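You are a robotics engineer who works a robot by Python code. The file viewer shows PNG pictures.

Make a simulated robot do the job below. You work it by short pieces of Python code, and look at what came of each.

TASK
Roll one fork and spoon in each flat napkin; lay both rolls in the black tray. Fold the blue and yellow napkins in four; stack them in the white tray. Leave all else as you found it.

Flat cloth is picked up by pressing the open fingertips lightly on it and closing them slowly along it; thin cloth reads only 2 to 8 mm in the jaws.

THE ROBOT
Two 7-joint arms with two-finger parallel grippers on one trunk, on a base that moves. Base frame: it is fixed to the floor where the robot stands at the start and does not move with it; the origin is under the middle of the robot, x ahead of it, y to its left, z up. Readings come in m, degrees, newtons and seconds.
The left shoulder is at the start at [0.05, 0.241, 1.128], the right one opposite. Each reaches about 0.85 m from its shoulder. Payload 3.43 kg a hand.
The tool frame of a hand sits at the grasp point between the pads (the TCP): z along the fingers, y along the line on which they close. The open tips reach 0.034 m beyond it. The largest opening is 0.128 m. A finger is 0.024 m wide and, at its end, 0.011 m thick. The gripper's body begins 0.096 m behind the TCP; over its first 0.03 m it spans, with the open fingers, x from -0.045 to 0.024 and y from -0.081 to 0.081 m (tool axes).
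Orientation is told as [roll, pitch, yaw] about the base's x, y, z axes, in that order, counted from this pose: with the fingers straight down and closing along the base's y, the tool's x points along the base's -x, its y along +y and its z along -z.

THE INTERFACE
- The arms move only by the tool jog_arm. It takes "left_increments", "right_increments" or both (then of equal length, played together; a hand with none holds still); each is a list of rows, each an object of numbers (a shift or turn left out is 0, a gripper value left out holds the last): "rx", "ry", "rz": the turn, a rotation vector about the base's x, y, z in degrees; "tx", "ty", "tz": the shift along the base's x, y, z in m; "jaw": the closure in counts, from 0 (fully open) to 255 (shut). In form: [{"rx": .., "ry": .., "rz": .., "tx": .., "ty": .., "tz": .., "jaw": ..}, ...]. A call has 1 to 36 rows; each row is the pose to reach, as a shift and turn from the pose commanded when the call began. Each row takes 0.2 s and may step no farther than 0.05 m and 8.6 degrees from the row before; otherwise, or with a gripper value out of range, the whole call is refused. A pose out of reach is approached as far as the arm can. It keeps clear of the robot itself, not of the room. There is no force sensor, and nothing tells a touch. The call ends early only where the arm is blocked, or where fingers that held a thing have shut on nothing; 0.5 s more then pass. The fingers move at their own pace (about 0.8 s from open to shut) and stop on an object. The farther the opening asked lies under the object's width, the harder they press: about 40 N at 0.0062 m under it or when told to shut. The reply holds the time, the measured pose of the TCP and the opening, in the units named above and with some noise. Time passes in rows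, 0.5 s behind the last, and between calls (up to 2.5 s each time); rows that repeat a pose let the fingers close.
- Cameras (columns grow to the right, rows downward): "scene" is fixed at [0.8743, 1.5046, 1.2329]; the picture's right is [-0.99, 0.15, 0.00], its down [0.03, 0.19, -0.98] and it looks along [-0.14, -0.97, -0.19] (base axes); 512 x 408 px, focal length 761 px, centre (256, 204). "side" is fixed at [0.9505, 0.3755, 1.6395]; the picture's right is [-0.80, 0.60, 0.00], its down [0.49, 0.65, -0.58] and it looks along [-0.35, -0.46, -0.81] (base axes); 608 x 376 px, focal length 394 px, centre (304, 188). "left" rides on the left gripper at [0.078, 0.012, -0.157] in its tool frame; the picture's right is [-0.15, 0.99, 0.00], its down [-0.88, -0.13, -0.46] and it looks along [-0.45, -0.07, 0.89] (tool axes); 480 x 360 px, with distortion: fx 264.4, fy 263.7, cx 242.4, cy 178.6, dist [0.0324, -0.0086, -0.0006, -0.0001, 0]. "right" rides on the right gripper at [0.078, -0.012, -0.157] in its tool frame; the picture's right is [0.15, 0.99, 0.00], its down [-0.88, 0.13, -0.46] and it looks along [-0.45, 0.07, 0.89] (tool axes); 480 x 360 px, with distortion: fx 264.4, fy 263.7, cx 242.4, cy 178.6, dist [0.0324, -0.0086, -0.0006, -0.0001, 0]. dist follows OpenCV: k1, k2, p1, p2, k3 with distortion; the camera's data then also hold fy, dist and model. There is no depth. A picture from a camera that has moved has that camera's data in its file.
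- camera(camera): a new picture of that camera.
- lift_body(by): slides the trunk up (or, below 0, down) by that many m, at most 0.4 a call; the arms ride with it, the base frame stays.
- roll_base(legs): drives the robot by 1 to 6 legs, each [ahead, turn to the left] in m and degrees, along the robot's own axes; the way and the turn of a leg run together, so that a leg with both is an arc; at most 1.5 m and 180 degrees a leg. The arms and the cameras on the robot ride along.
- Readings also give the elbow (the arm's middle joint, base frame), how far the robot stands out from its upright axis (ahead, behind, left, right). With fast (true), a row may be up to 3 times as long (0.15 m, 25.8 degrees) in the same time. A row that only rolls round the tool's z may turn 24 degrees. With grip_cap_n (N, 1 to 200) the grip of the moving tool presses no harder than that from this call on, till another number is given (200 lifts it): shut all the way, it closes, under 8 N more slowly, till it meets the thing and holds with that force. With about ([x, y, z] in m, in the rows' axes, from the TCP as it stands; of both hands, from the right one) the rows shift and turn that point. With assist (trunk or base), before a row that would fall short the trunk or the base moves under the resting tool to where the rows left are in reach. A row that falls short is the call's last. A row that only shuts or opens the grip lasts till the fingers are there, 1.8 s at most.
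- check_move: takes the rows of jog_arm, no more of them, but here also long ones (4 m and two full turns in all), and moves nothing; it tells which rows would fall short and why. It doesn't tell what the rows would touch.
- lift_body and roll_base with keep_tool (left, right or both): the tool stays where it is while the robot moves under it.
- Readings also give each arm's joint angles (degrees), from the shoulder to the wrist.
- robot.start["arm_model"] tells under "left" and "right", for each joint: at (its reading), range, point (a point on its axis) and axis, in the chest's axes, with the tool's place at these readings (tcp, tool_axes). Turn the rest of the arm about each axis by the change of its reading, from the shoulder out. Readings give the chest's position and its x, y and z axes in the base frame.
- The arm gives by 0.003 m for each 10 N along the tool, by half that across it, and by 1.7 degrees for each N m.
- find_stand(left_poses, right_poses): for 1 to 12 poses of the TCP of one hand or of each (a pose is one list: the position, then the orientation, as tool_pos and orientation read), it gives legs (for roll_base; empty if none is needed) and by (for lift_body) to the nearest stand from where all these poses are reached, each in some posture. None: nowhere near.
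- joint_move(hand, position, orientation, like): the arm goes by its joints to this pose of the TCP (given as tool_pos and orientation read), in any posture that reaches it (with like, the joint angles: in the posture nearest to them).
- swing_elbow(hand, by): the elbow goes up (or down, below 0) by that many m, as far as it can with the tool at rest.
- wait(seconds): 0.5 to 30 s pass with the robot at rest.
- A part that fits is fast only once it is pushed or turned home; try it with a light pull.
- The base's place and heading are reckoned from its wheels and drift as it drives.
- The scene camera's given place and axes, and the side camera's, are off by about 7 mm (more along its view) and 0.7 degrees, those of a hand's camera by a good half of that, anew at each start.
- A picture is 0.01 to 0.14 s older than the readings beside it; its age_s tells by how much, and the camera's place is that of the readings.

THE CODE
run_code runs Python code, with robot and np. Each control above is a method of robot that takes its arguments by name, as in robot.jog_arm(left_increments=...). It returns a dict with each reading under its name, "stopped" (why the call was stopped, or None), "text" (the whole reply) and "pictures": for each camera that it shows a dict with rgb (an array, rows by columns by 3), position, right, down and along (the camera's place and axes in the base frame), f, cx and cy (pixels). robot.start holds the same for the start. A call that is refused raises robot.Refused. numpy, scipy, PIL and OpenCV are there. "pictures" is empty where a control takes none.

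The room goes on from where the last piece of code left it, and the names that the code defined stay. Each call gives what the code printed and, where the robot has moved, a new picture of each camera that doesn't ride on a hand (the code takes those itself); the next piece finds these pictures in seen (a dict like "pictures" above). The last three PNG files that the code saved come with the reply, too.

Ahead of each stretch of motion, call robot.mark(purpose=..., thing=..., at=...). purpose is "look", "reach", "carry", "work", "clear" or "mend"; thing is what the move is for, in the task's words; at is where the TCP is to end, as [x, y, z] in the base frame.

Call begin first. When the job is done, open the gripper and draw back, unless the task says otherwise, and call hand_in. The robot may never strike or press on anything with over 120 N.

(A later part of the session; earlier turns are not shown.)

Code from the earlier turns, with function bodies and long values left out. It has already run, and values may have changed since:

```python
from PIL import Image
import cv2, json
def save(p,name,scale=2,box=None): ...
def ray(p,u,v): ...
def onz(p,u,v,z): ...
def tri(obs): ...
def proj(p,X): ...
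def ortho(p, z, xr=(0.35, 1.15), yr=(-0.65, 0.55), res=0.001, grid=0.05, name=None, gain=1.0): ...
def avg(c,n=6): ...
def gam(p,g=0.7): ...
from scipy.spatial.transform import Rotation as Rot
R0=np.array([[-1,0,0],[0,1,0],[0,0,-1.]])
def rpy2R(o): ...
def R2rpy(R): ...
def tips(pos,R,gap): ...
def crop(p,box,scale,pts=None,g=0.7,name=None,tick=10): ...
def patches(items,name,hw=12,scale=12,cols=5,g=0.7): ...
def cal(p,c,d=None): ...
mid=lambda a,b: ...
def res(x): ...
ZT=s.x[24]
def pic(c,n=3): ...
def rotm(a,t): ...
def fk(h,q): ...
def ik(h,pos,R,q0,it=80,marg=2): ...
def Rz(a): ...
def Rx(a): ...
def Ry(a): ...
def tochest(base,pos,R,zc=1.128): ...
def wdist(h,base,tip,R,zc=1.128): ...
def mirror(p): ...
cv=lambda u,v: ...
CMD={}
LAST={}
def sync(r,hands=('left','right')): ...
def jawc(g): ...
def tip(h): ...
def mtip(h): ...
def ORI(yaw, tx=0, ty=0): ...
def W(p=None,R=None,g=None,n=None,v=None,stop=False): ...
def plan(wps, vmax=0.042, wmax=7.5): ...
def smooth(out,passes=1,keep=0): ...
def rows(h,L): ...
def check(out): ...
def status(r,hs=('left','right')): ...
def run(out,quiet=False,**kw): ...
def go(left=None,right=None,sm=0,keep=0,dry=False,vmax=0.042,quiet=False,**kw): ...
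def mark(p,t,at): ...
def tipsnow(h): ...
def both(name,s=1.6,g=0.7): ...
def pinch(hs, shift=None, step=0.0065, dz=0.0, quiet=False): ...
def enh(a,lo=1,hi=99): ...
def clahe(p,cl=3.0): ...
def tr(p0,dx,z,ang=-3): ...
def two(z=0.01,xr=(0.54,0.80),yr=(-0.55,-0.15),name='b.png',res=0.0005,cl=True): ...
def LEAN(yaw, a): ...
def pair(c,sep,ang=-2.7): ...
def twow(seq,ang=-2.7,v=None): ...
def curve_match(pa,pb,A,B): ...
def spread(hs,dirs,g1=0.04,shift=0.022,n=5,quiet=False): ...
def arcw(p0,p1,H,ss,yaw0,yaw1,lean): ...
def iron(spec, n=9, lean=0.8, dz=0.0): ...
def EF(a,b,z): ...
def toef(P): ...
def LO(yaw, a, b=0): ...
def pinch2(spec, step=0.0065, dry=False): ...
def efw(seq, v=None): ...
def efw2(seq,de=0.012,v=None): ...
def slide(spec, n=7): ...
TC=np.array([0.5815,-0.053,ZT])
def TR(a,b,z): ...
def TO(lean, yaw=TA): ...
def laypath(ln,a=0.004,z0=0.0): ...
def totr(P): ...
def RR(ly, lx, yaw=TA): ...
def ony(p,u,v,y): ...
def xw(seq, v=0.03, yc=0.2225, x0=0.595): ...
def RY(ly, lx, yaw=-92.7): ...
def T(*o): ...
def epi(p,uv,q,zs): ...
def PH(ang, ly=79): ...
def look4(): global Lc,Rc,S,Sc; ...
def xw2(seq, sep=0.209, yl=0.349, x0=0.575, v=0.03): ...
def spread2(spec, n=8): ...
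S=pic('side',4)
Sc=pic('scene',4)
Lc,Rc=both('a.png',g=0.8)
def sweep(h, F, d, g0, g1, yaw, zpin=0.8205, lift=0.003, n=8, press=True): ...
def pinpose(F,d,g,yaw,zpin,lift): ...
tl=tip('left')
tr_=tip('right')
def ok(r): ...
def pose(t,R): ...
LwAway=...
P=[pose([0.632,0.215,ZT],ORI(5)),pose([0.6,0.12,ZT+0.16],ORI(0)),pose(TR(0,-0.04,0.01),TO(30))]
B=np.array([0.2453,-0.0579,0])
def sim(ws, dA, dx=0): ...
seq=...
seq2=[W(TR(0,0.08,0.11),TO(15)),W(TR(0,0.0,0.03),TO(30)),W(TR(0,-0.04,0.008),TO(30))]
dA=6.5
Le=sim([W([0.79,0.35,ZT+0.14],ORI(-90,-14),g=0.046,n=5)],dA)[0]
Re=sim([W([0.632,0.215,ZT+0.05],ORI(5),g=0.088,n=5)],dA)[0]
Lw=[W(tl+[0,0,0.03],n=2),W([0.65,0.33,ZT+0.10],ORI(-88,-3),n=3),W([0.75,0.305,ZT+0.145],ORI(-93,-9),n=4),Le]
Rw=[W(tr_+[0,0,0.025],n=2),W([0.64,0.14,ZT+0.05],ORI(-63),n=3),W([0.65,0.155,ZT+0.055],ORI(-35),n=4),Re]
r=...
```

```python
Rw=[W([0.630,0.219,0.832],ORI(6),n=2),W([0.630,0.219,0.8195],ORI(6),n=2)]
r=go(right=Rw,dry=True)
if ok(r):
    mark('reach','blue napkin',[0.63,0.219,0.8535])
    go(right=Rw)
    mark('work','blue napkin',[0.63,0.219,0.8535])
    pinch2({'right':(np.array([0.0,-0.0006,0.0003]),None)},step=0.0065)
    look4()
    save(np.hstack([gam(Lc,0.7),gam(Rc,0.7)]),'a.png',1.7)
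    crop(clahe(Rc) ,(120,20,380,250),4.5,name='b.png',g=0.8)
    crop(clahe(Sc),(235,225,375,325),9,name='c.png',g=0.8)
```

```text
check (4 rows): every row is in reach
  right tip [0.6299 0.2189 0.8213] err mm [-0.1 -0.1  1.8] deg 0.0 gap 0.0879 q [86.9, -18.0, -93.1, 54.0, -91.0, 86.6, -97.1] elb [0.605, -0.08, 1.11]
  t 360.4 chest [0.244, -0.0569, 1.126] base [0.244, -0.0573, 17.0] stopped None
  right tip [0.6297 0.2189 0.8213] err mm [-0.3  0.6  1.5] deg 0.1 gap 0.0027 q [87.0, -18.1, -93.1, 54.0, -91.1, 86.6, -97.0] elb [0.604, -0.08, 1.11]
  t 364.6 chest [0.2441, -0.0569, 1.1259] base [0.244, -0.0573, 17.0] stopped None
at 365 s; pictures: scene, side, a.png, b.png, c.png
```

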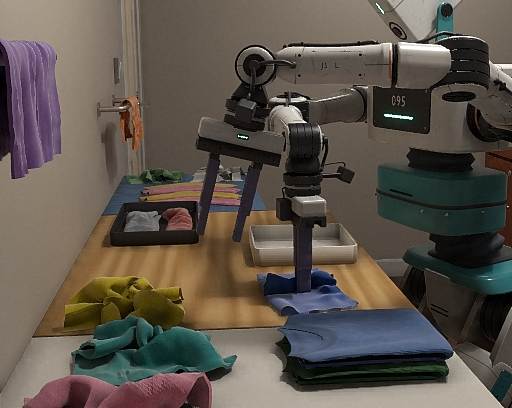

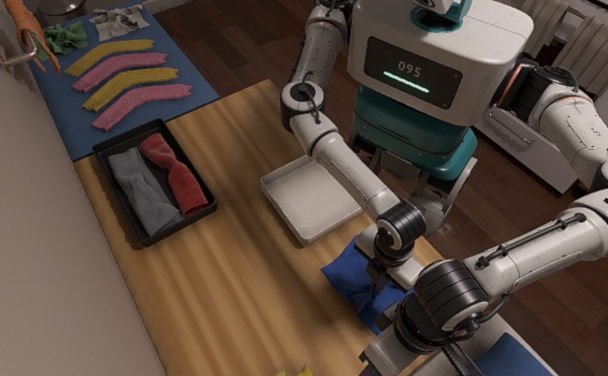

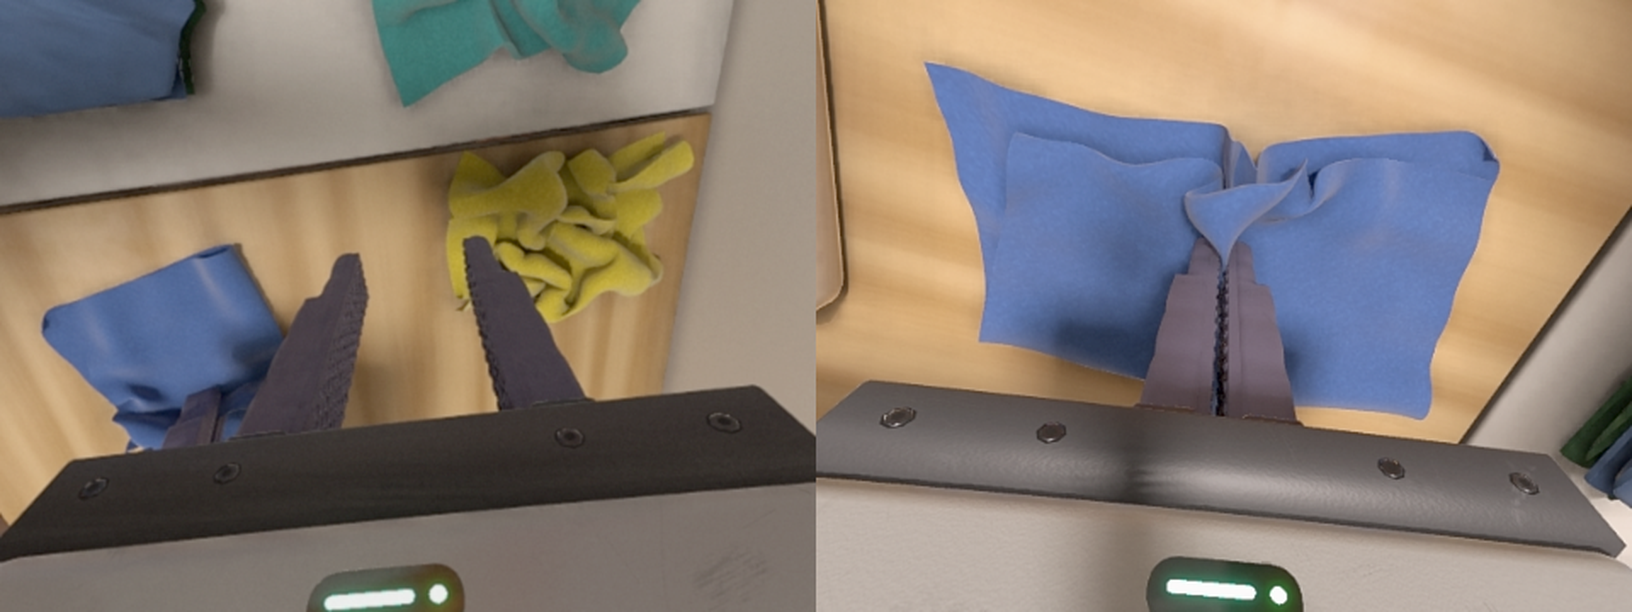

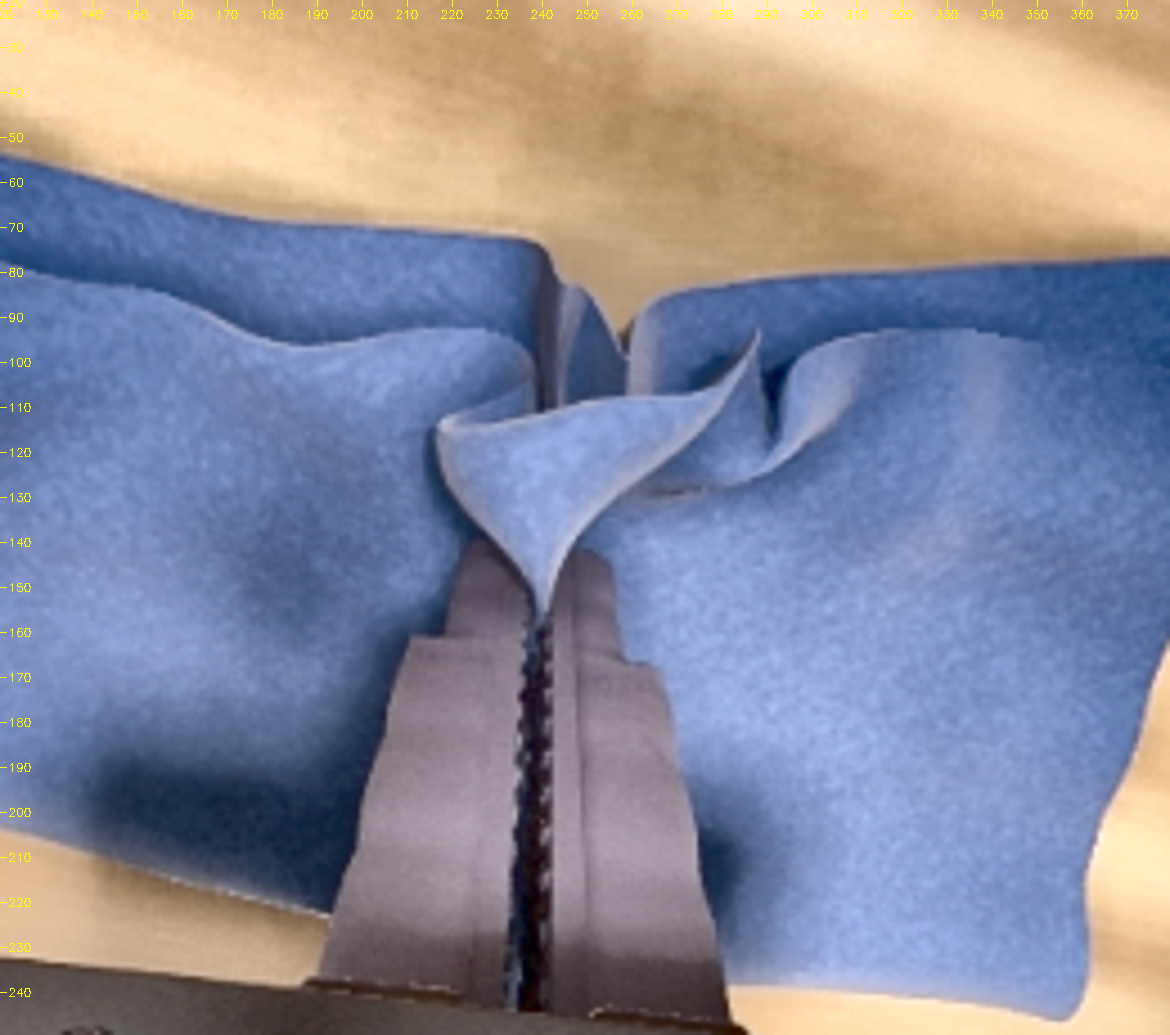

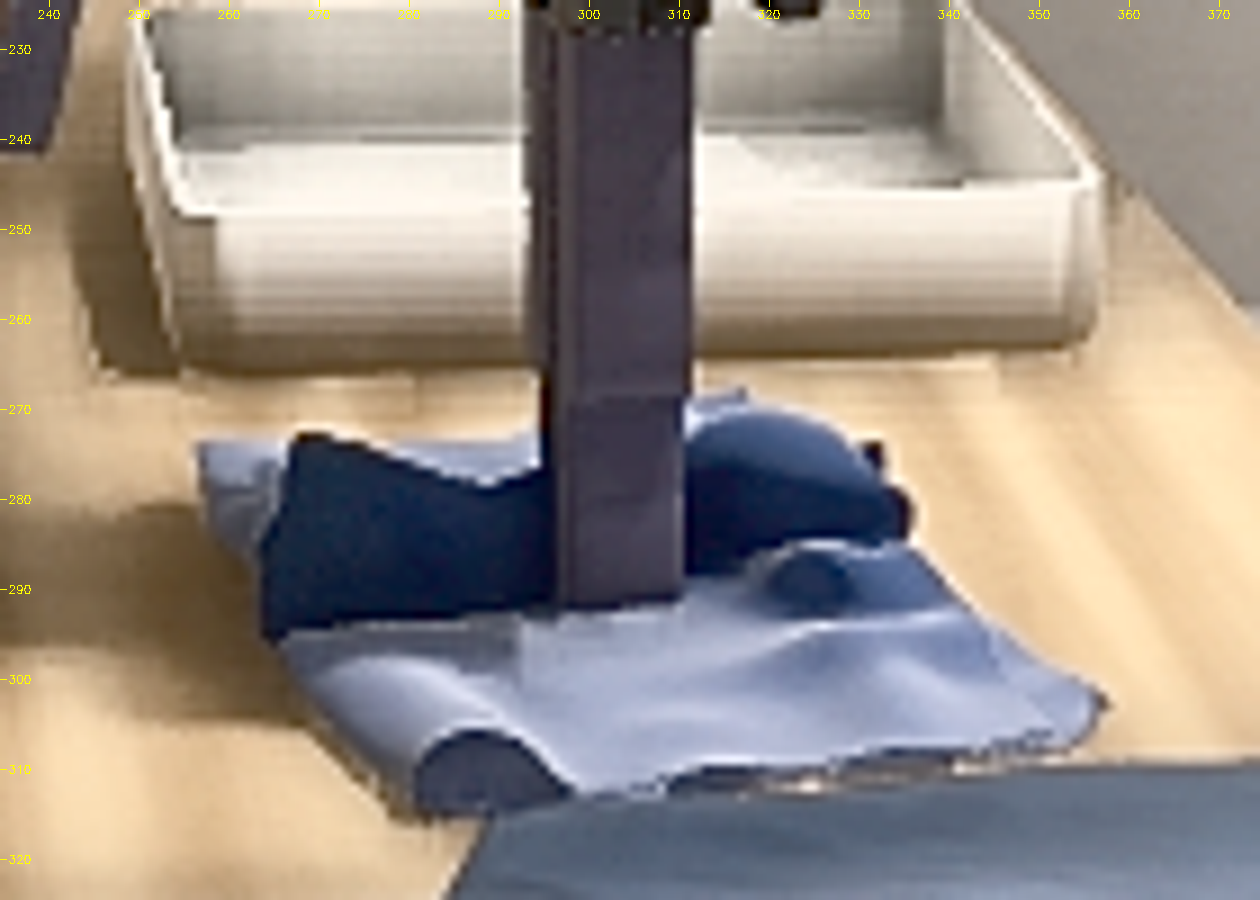

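```python
two(0.003,(0.50,0.76),(0.04,0.38),'a.png',0.0005)
crop(clahe(Lc) ,(10,130,200,290),6,name='b.png',g=0.8)
crop(clahe(S),(305,220,420,345),8,name='c.png',g=0.8)
```

```text
at 365 s; pictures: a.png, b.png, c.png
```

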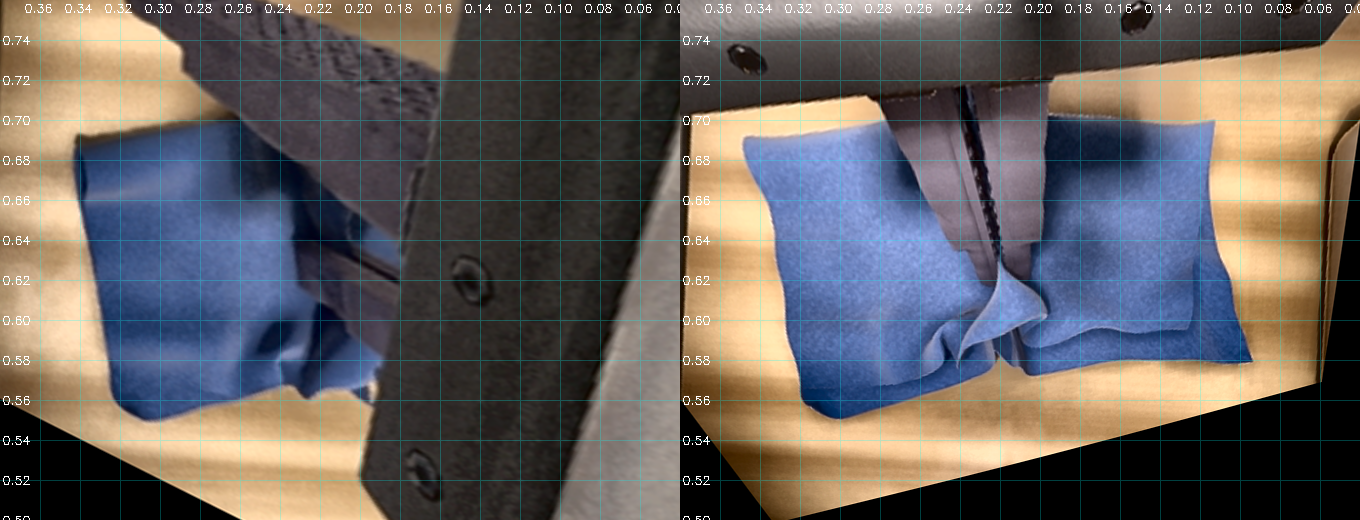

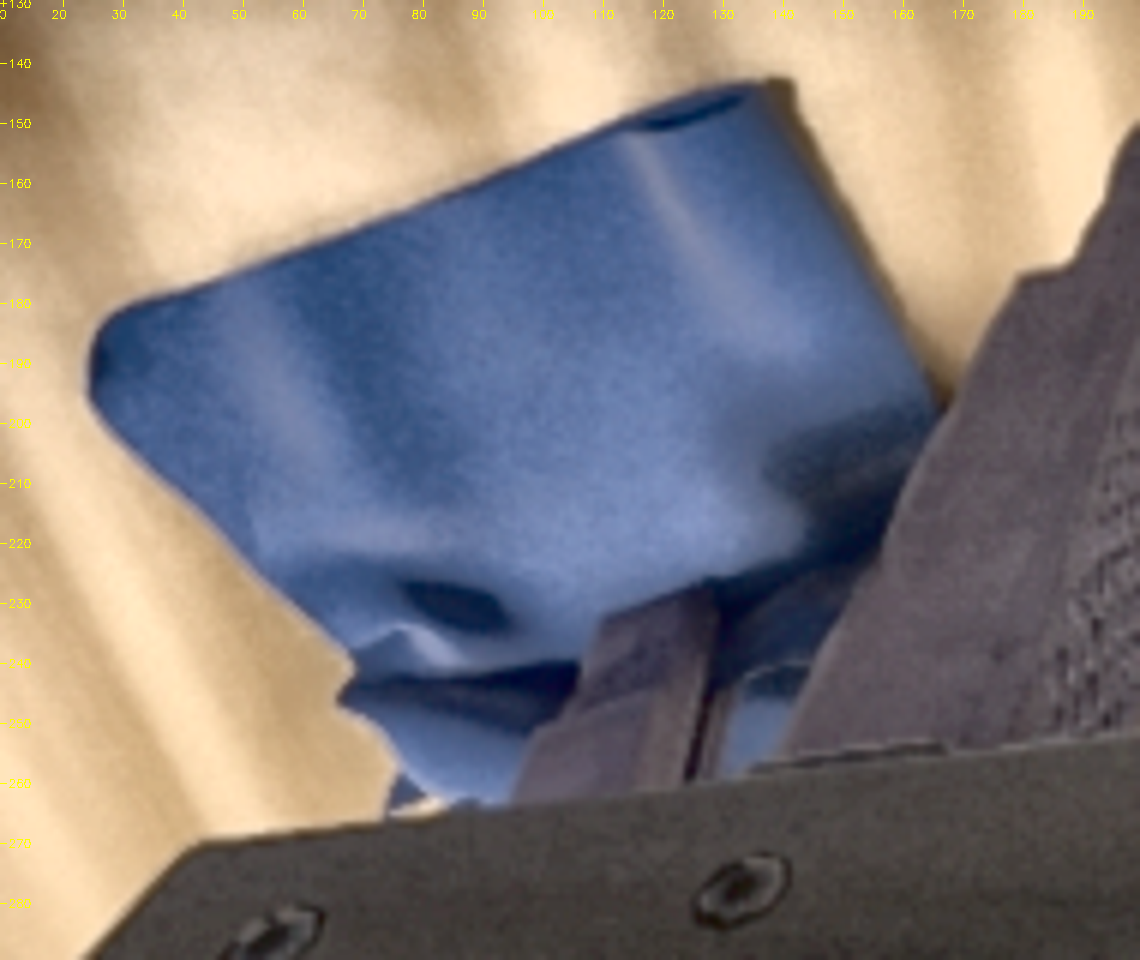

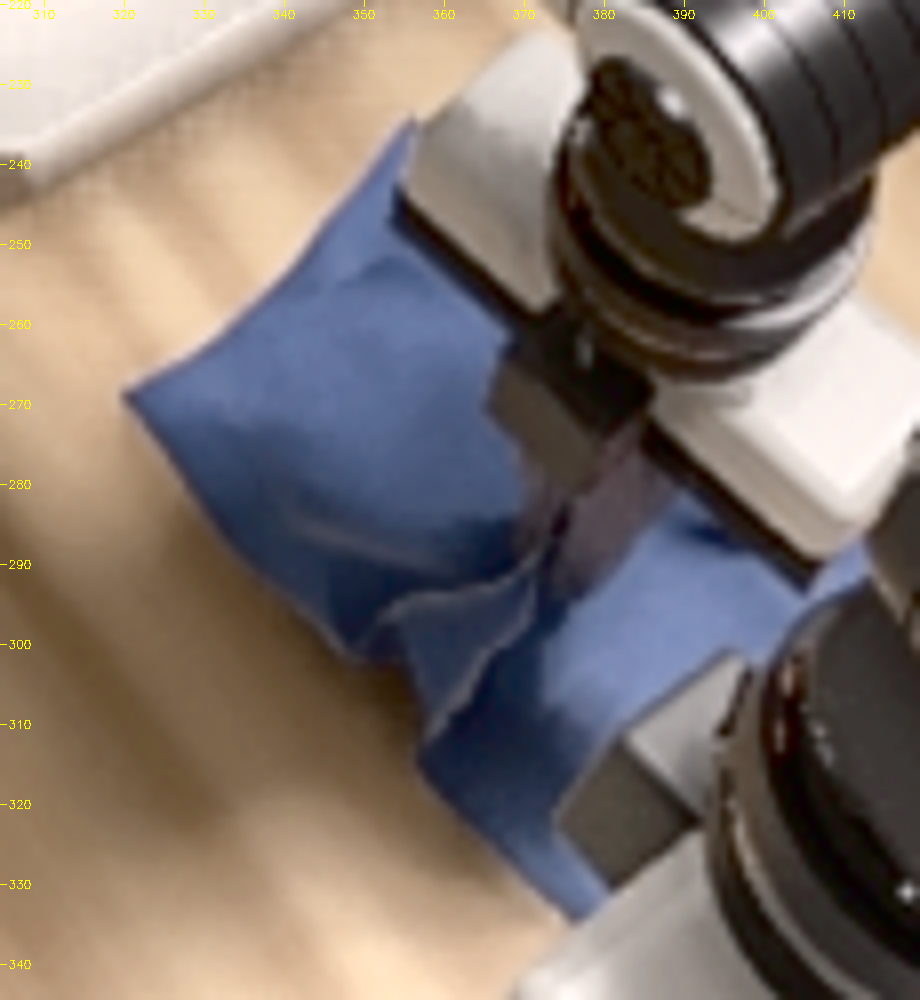

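```python
Rw=[W([0.629,0.217,ZT+0.025],ORI(6),n=3),W([0.615,0.195,ZT+0.085],ORI(2),n=4),W([0.592,0.15,ZT+0.132],ORI(-3),n=5)]
r=go(right=Rw,dry=True)
if ok(r):
    mark('carry','blue napkin',TR(-0.005,-0.05,0.035))
    go(right=Rw,sm=1)
    look4()
    save(np.hstack([gam(Lc,0.7),gam(Rc,0.7)]),'a.png',1.7)
    crop(clahe(S),(290,200,430,345),7,name='b.png',g=0.8)
    crop(clahe(Sc),(245,170,385,310),7,name='c.png',g=0.8)
```

```text
check (12 rows): every row is in reach
  right tip [0.592  0.15   0.9518] err mm [0.2 0.  0.4] deg 0.3 gap 0.0027 q [99.4, -4.4, -82.9, 80.4, -81.5, 97.7, -74.3] elb [0.64, -0.144, 1.178]
  t 367.4 chest [0.2444, -0.0568, 1.1259] base [0.244, -0.0573, 17.0] stopped None
at 370 s; pictures: scene, side, a.png, b.png, c.png
```

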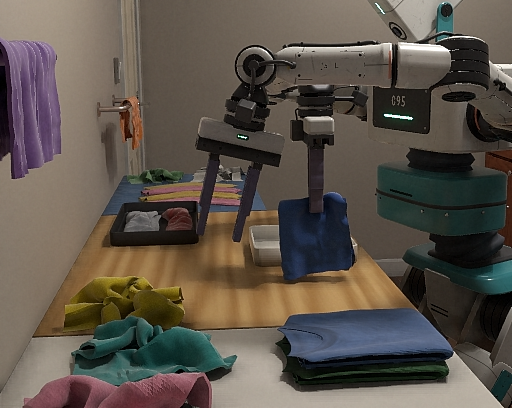

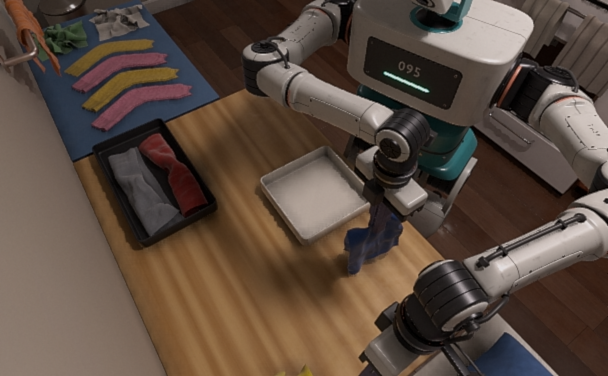

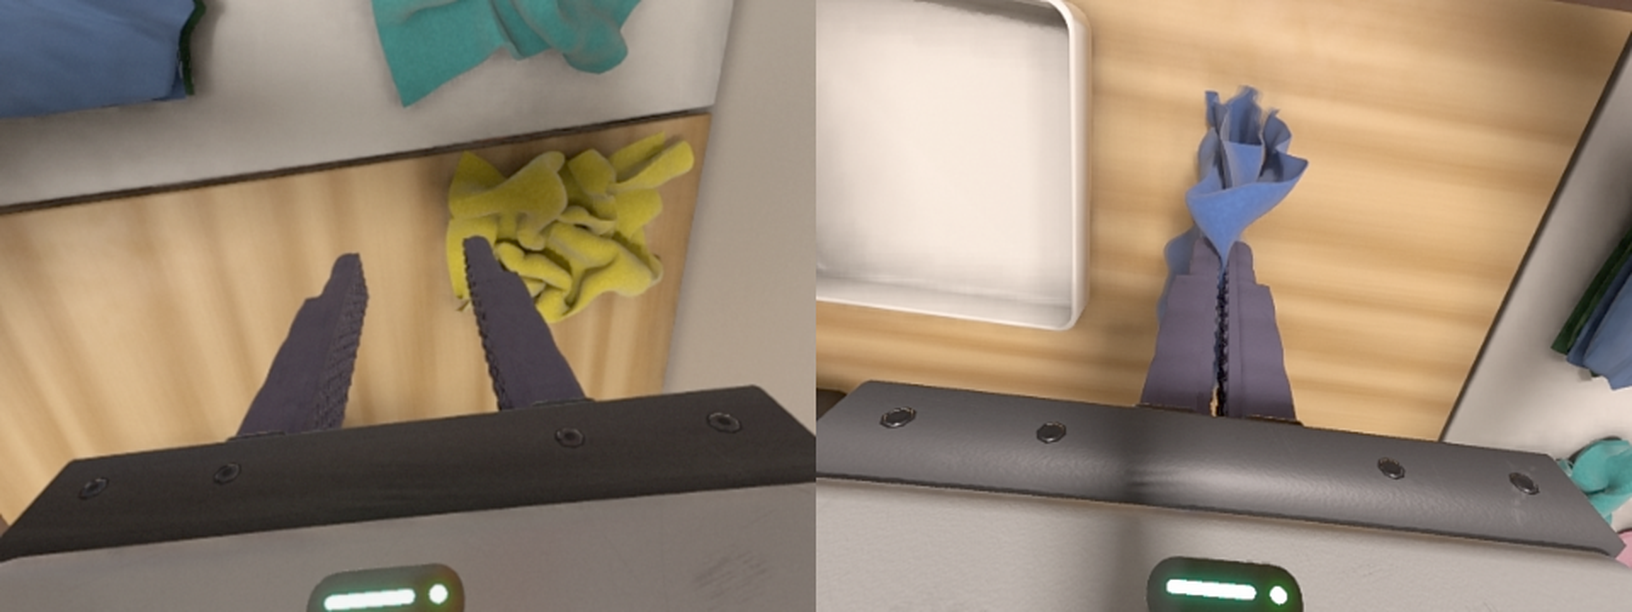

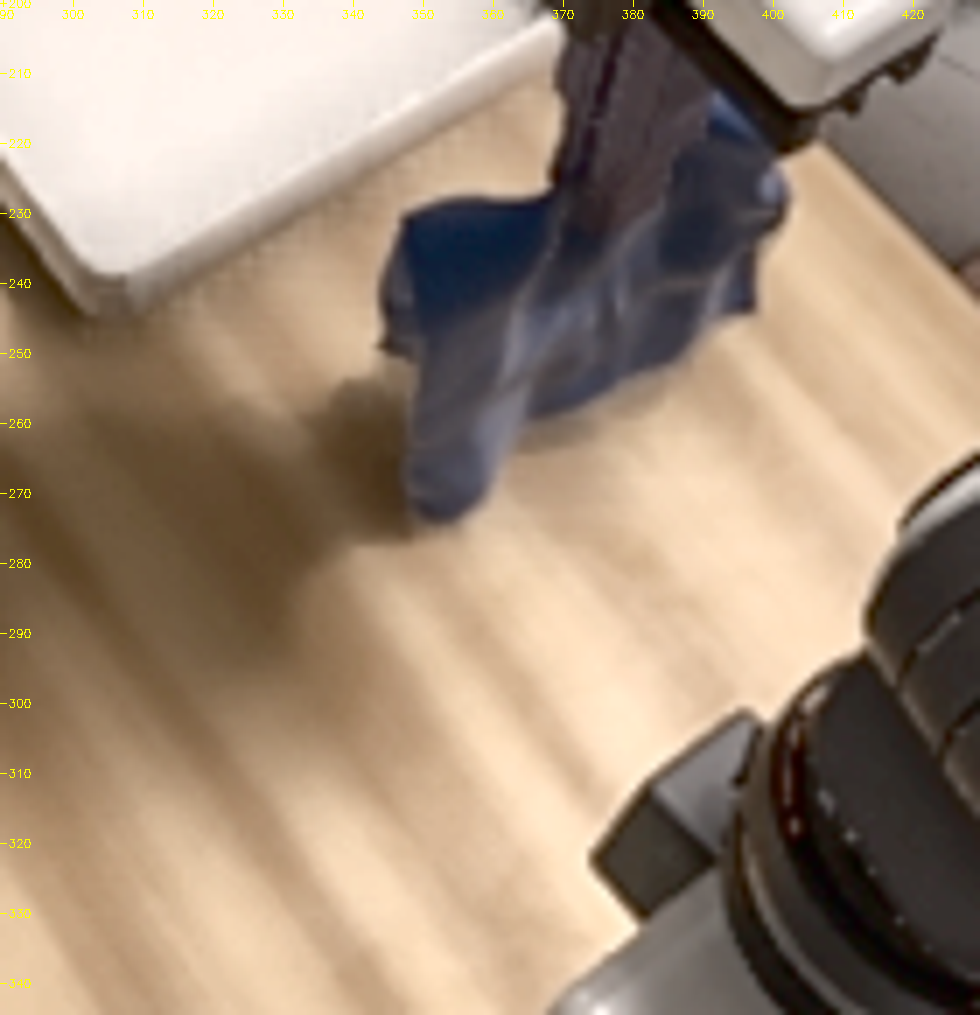

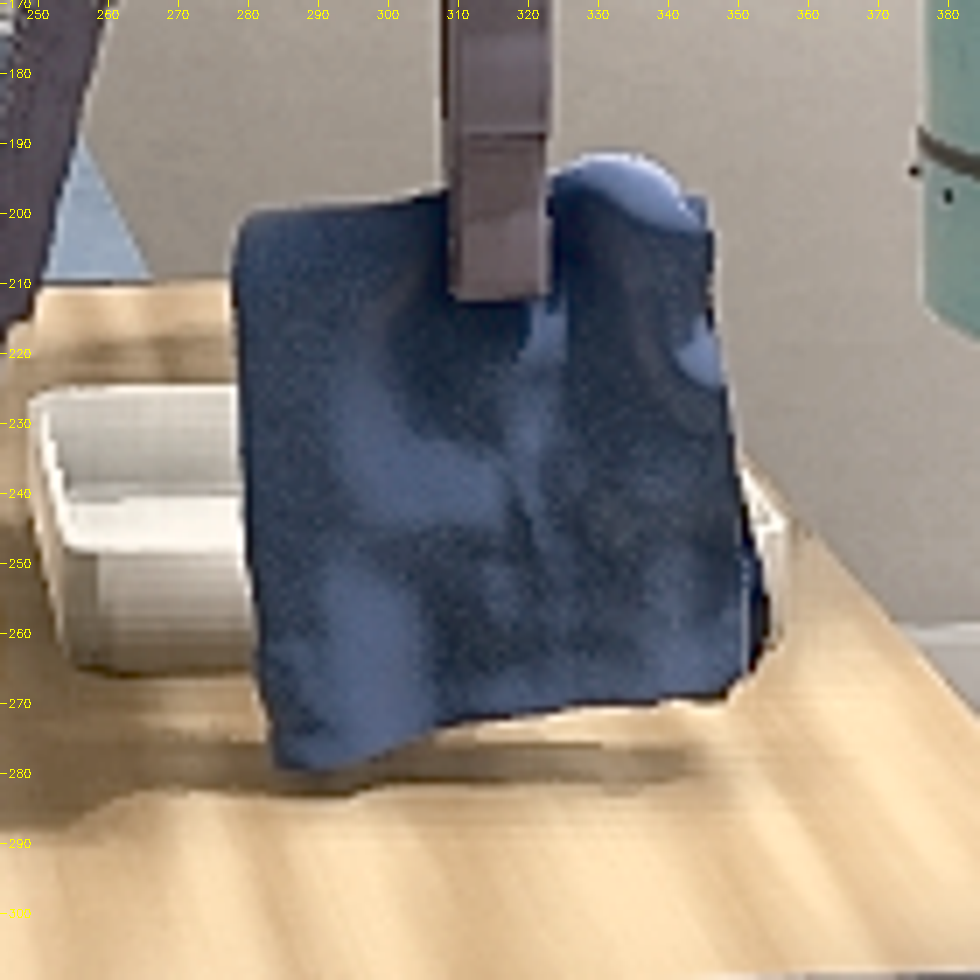

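```python
look4()
im=ortho(Rc,ZT+0.036,xr=(0.44,0.72),yr=(-0.18,0.10),res=0.0004,grid=0.02)
for a,b in [(-.1025,-.1025),(.1025,-.1025),(.1025,.1025),(-.1025,.1025),(0,0.1025),(0.1025,0),(-0.1025,0)]:
    q=TR(a,b,0);cv2.circle(im,(int((0.10-q[1])/0.0004),int((0.72-q[0])/0.0004)),4,(255,0,0),-1)
Image.fromarray(im).save('a.png')
for uv in [(279,203),(283,278),(346,199),(353,264),(316,212)]: print(uv,np.round(ony(Sc,*uv,0.15),4))
def laypath2(a,ln=30,z0=0.012,bend=-0.042,dz=0):
    return [W(TR(a,0.14,0.122),TO(3),n=3),W(TR(a,0.075,0.098),TO(12),n=3),W(TR(a,0.032,0.062),TO(ln*0.72),n=3),W(TR(a,0.002,0.034+dz*0.5),TO(ln*0.93),n=3),W(TR(a,-0.018,0.019+dz),TO(ln),n=3),W(TR(a,bend,z0+dz),TO(ln),n=4)]
for ln in (30,27,24): go(right=laypath2(-0.003,ln),dry=True)
```

```text
(279, 203) [0.6603 0.15   0.9681]
(283, 278) [0.6535 0.15   0.825 ]
(346, 199) [0.5345 0.15   0.971 ]
(353, 264) [0.5195 0.15   0.8457]
(316, 212) [0.5911 0.15   0.9486]
check (19 rows): right hand would fall short: row 17, 18, 19 (row 17: joint 4 at its end (1 is at the shoulder); short by 0.007 m and 0.0 degrees; the last pose is in reach with the trunk moved by 0.05 m; with assist the robot looks for a place from which the rows are in reach)
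check (19 rows): right hand would fall short: row 18, 19 (row 18: joint 4 at its end (1 is at the shoulder); short by 0.007 m and 0.0 degrees; the last pose is in reach with the trunk moved by 0.05 m; with assist the robot looks for a place from which the rows are in reach)
check (19 rows): every row is in reach
at 370 s; pictures: scene, side, a.png
```

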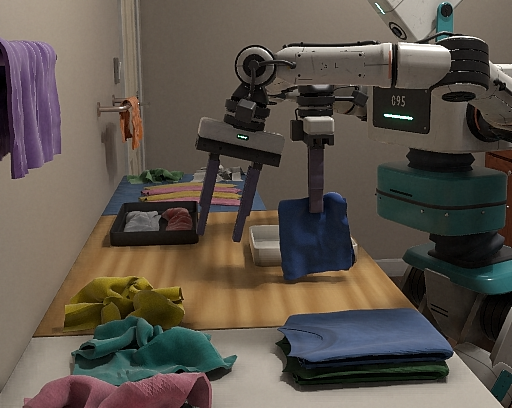

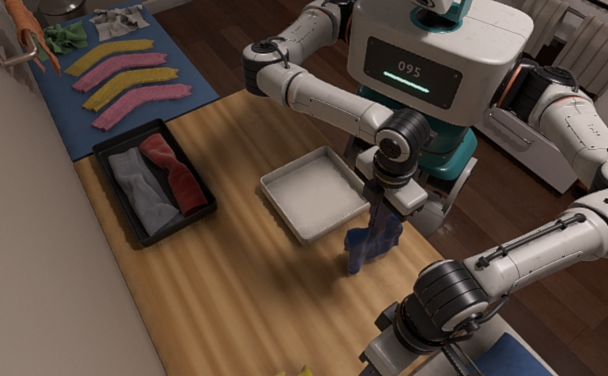

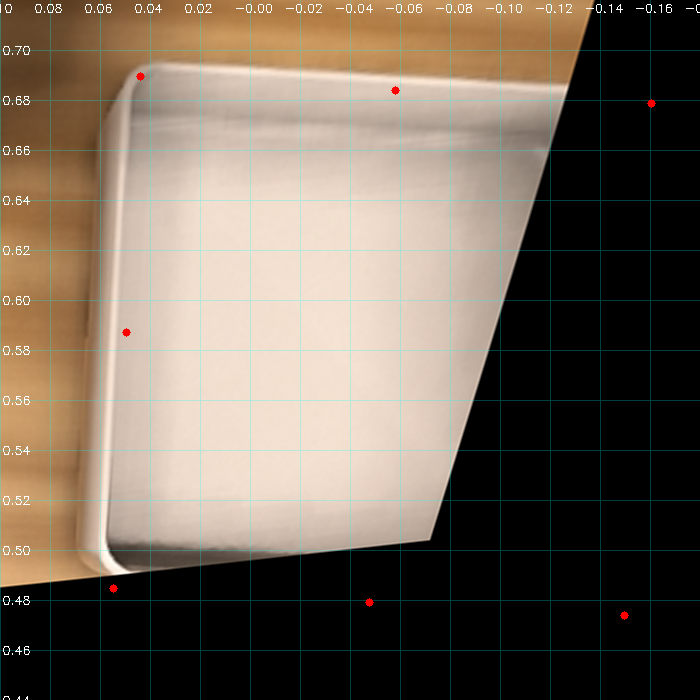

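```python
TC=np.array([0.5855,-0.049,ZT])
for ln in (30,28,26,24):
    P=laypath2(0.001,ln)
    if ok(go(right=P,sm=1,dry=True)): break
print(ln)
go(right=P,sm=1)
look4()
crop(clahe(Rc),(100,0,480,260),3,name='a.png',g=0.9)
crop(clahe(S),(245,130,385,260),7,name='b.png',g=0.9)
crop(clahe(Sc),(235,190,375,280),7,name='c.png',g=0.8)
```

```text
check (19 rows): every row is in reach
30
  right tip [ 0.5839 -0.0914  0.8314] err mm [-0.3 -0.4 -0.1] deg 0.2 gap 0.0027 q [68.8, 73.8, -83.9, 143.5, -104.6, 56.2, -90.6] elb [0.541, -0.524, 1.09]
  t 374.2 chest [0.2444, -0.0567, 1.1259] base [0.244, -0.0573, 17.0] stopped None
at 374 s; pictures: scene, side, a.png, b.png, c.png
```

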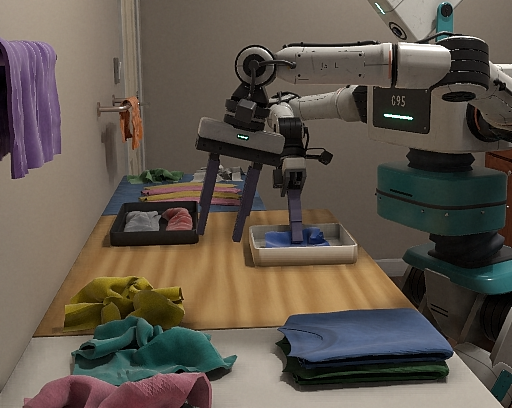

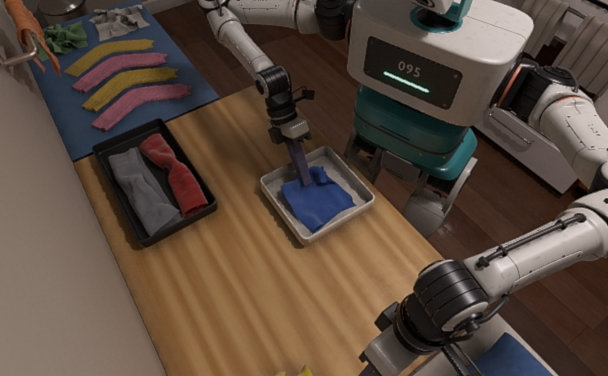

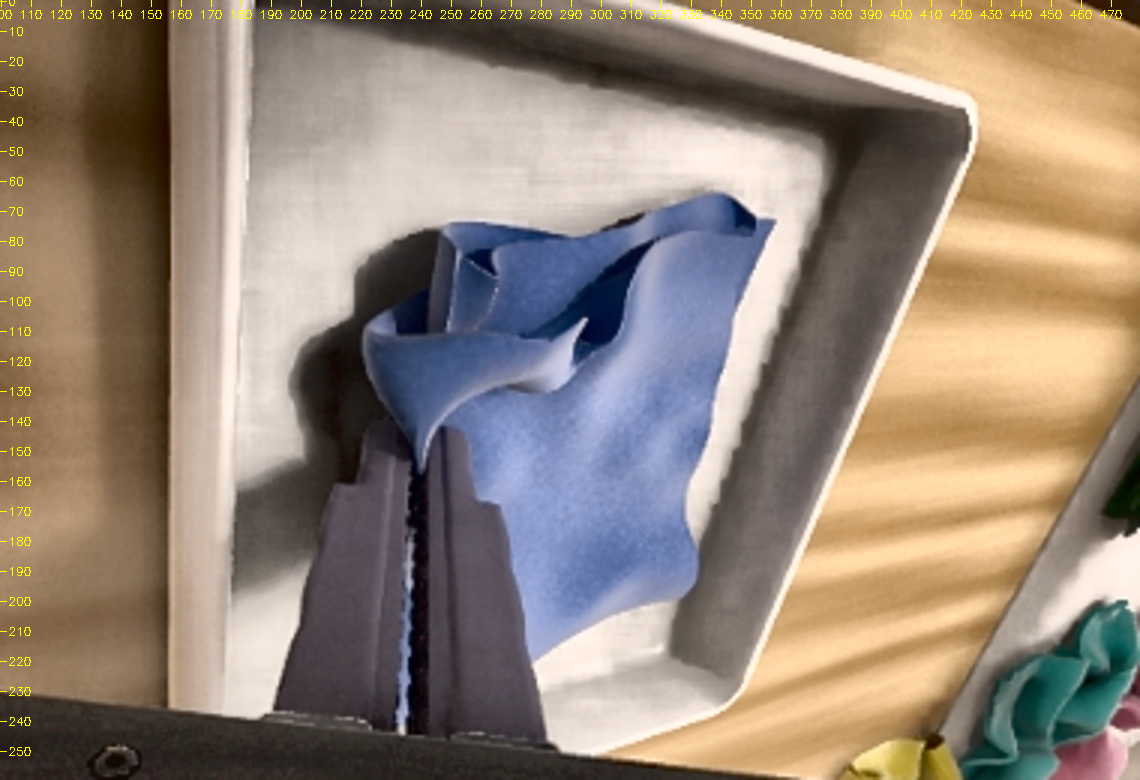

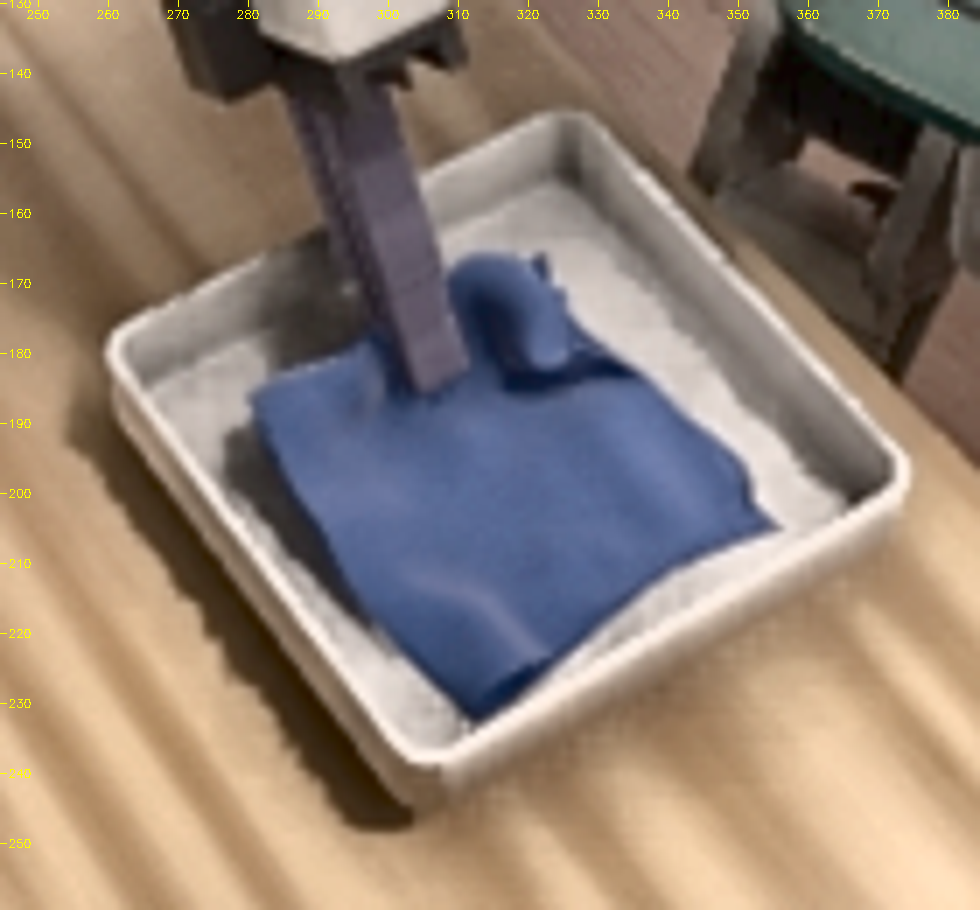

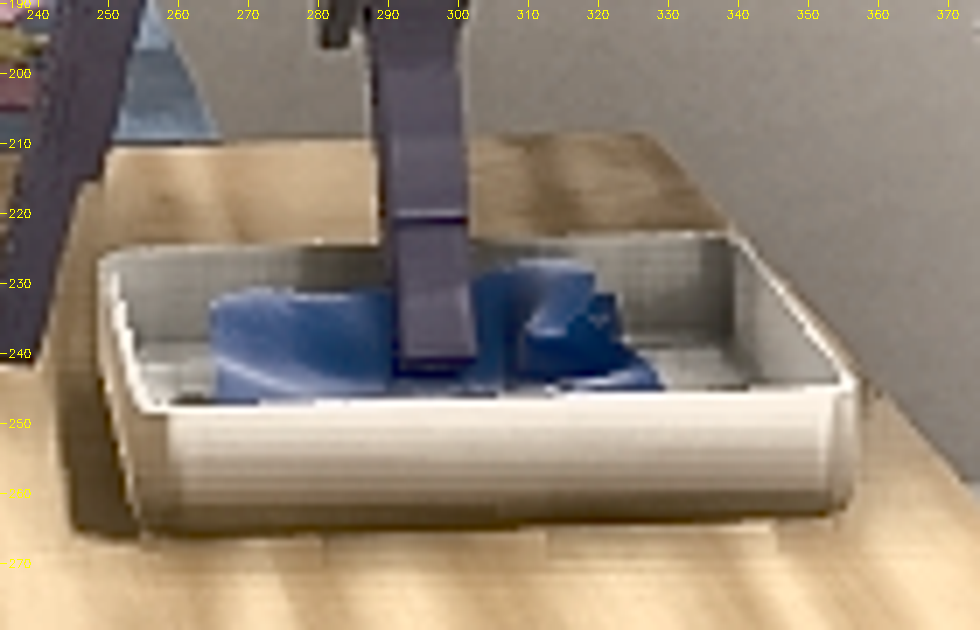

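```python
def release_lean(h,g1=0.03,n=3):
    R=CMD[h]['R'];y=R[:,1]*(1 if R[2,1]>0 else -1);t=tip(h);g0=LAST[h+'_finger_gap']
    gl=list(np.linspace(g0,g1,n+1)[1:]);fr=[0]+list(np.linspace(0,1,n+1)[1:-1])
    return [(t+y*(g1-g0)/2*s-R[:,2]*0.034+[0,0,0.0003*(i+1)],R,jawc(g)) for i,(g,s) in enumerate(zip(gl,fr))],t+y*(g1-g0)/2
L,te=release_lean('right',0.026)
a_,b_,z_=totr(te);print(a_,b_,z_)
mark('clear','blue napkin',TR(0,-0.05,0.10))
sv=dict(CMD['right']);CMD['right'].update(p=L[-1][0],R=L[-1][1],jaw=L[-1][2])
out=plan({'right':[W(te,TO(30),n=1),W(TR(0.001,b_-0.012,z_+0.008),TO(26),n=2),W(TR(0.0,b_-0.021,z_+0.026),TO(18),n=3),W(TR(-0.005,b_-0.018,z_+0.045),TO(8),n=3)]})
CMD['right'].update(sv);out['right']=L+out['right']
if ok(check(out)):
    run(out)
    look4()
    crop(clahe(Rc),(100,0,480,260),3,name='a.png',g=0.9)
    crop(clahe(S),(245,130,385,260),7,name='b.png',g=0.9)
    crop(clahe(Sc),(235,190,375,280),7,name='c.png',g=0.8)
```

```text
0.001 -0.0319 0.0178
check (12 rows): every row is in reach
  right tip [ 0.578  -0.0981  0.8819] err mm [ 0.2  0.5 -0.3] deg 0.1 gap 0.0258 q [86.1, 50.7, -80.6, 138.2, -89.3, 88.5, -72.9] elb [0.63, -0.43, 1.116]
  t 377.2 chest [0.2443, -0.0564, 1.1275] base [0.244, -0.0573, 17.0] stopped None
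at 377 s; pictures: scene, side, a.png, b.png, c.png
```

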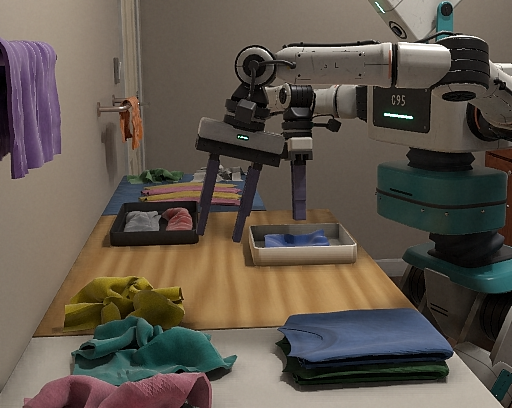

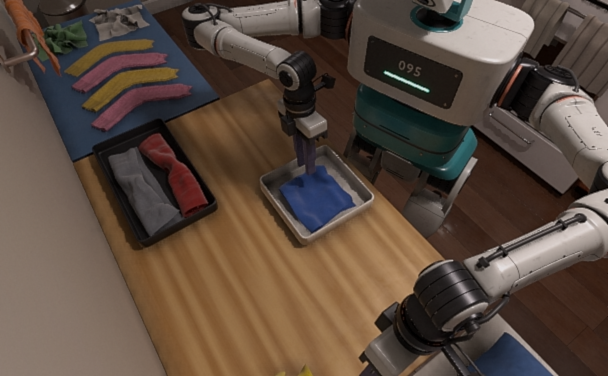

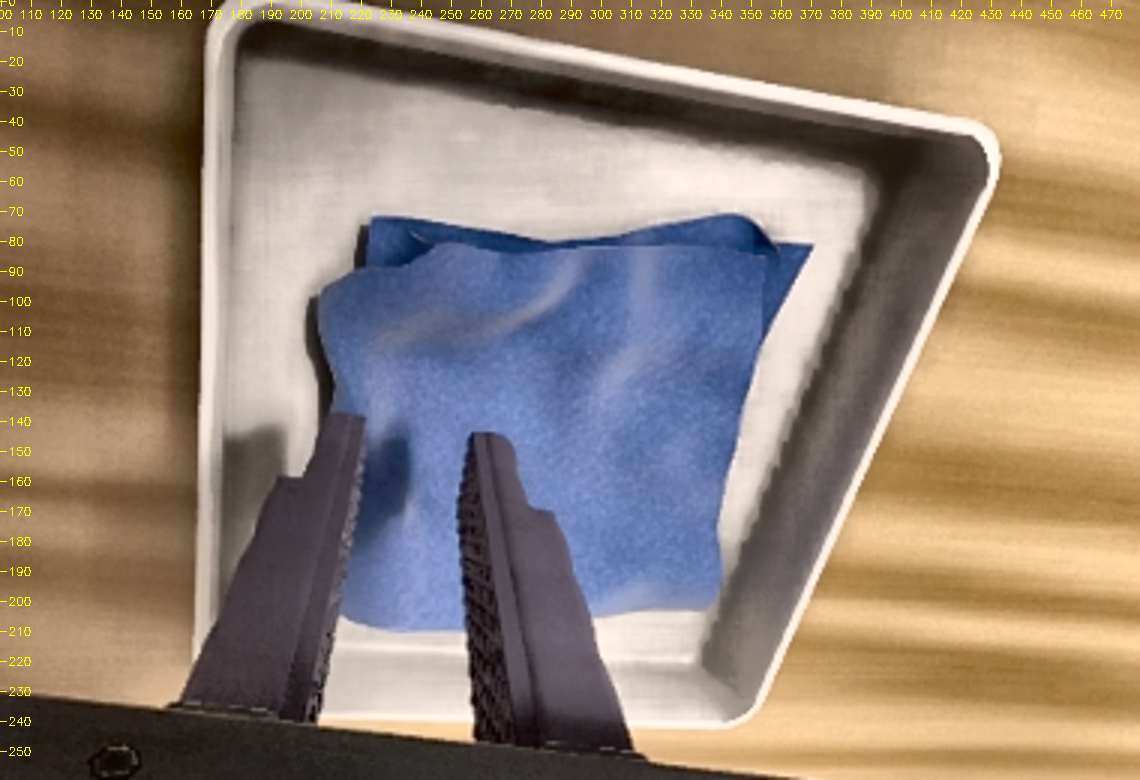

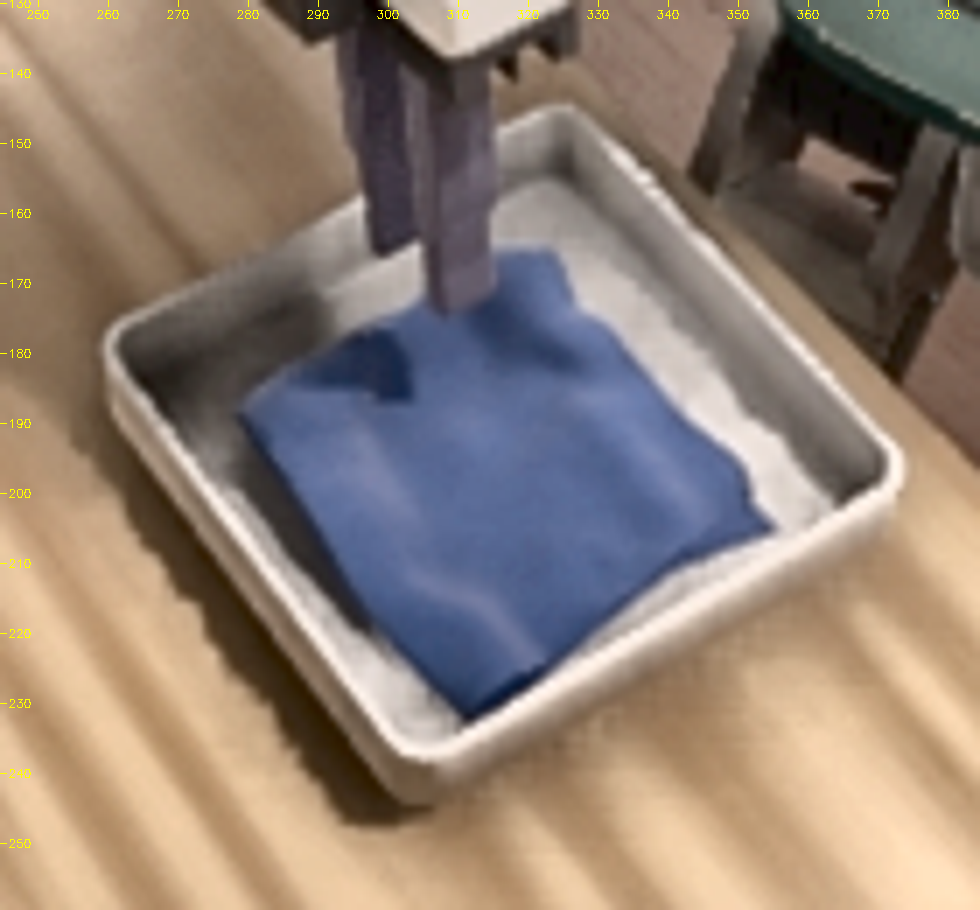

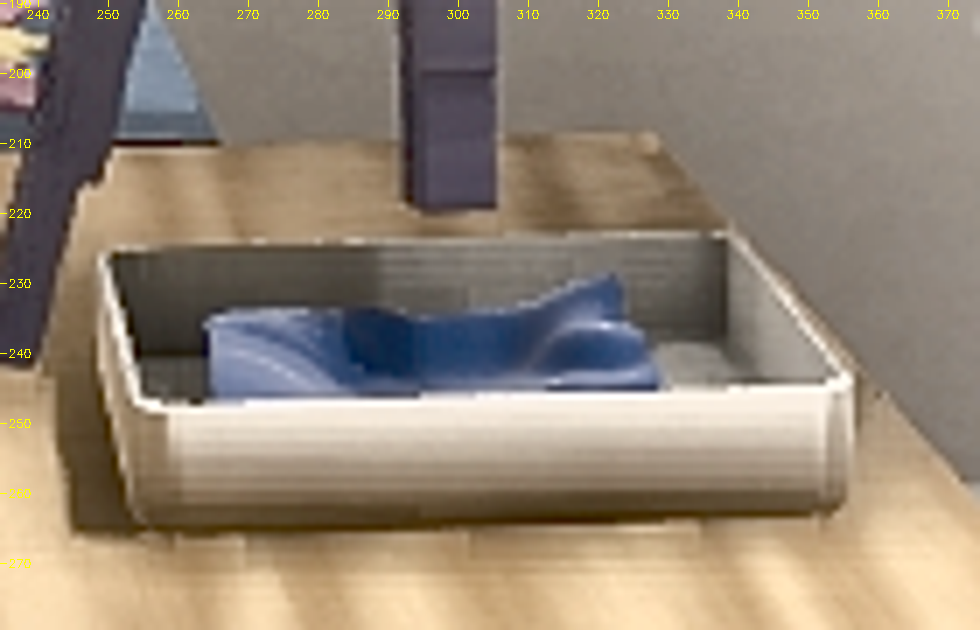

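```python
for uv in [(322,229),(300,235),(266,235),(280,234)]: print(uv,np.round(ony(Sc,*uv,-0.112)-[0,0,ZT],4))
print(np.round(ony(Sc,320,236,-0.06)-[0,0,ZT],4))
Image.fromarray(np.hstack([ortho(clahe(p),ZT+0.012,xr=(0.46,0.72),yr=(-0.18,0.08),res=0.0004,grid=0.02) for p in (Rc,S)])).save('a.png')
crop(clahe(Lc),(245,55,425,205),6.5,name='b.png',g=0.9)
crop(clahe(Sc),(50,260,200,350),8,name='c.png',g=0.8)
```

```text
(322, 229) [ 0.5212 -0.112   0.0348]
(300, 235) [ 0.5709 -0.112   0.0233]
(266, 235) [ 0.6469 -0.112   0.0265]
(280, 234) [ 0.6157 -0.112   0.0275]
[ 0.5371 -0.06    0.0318]
at 377 s; pictures: a.png, b.png, c.png
```

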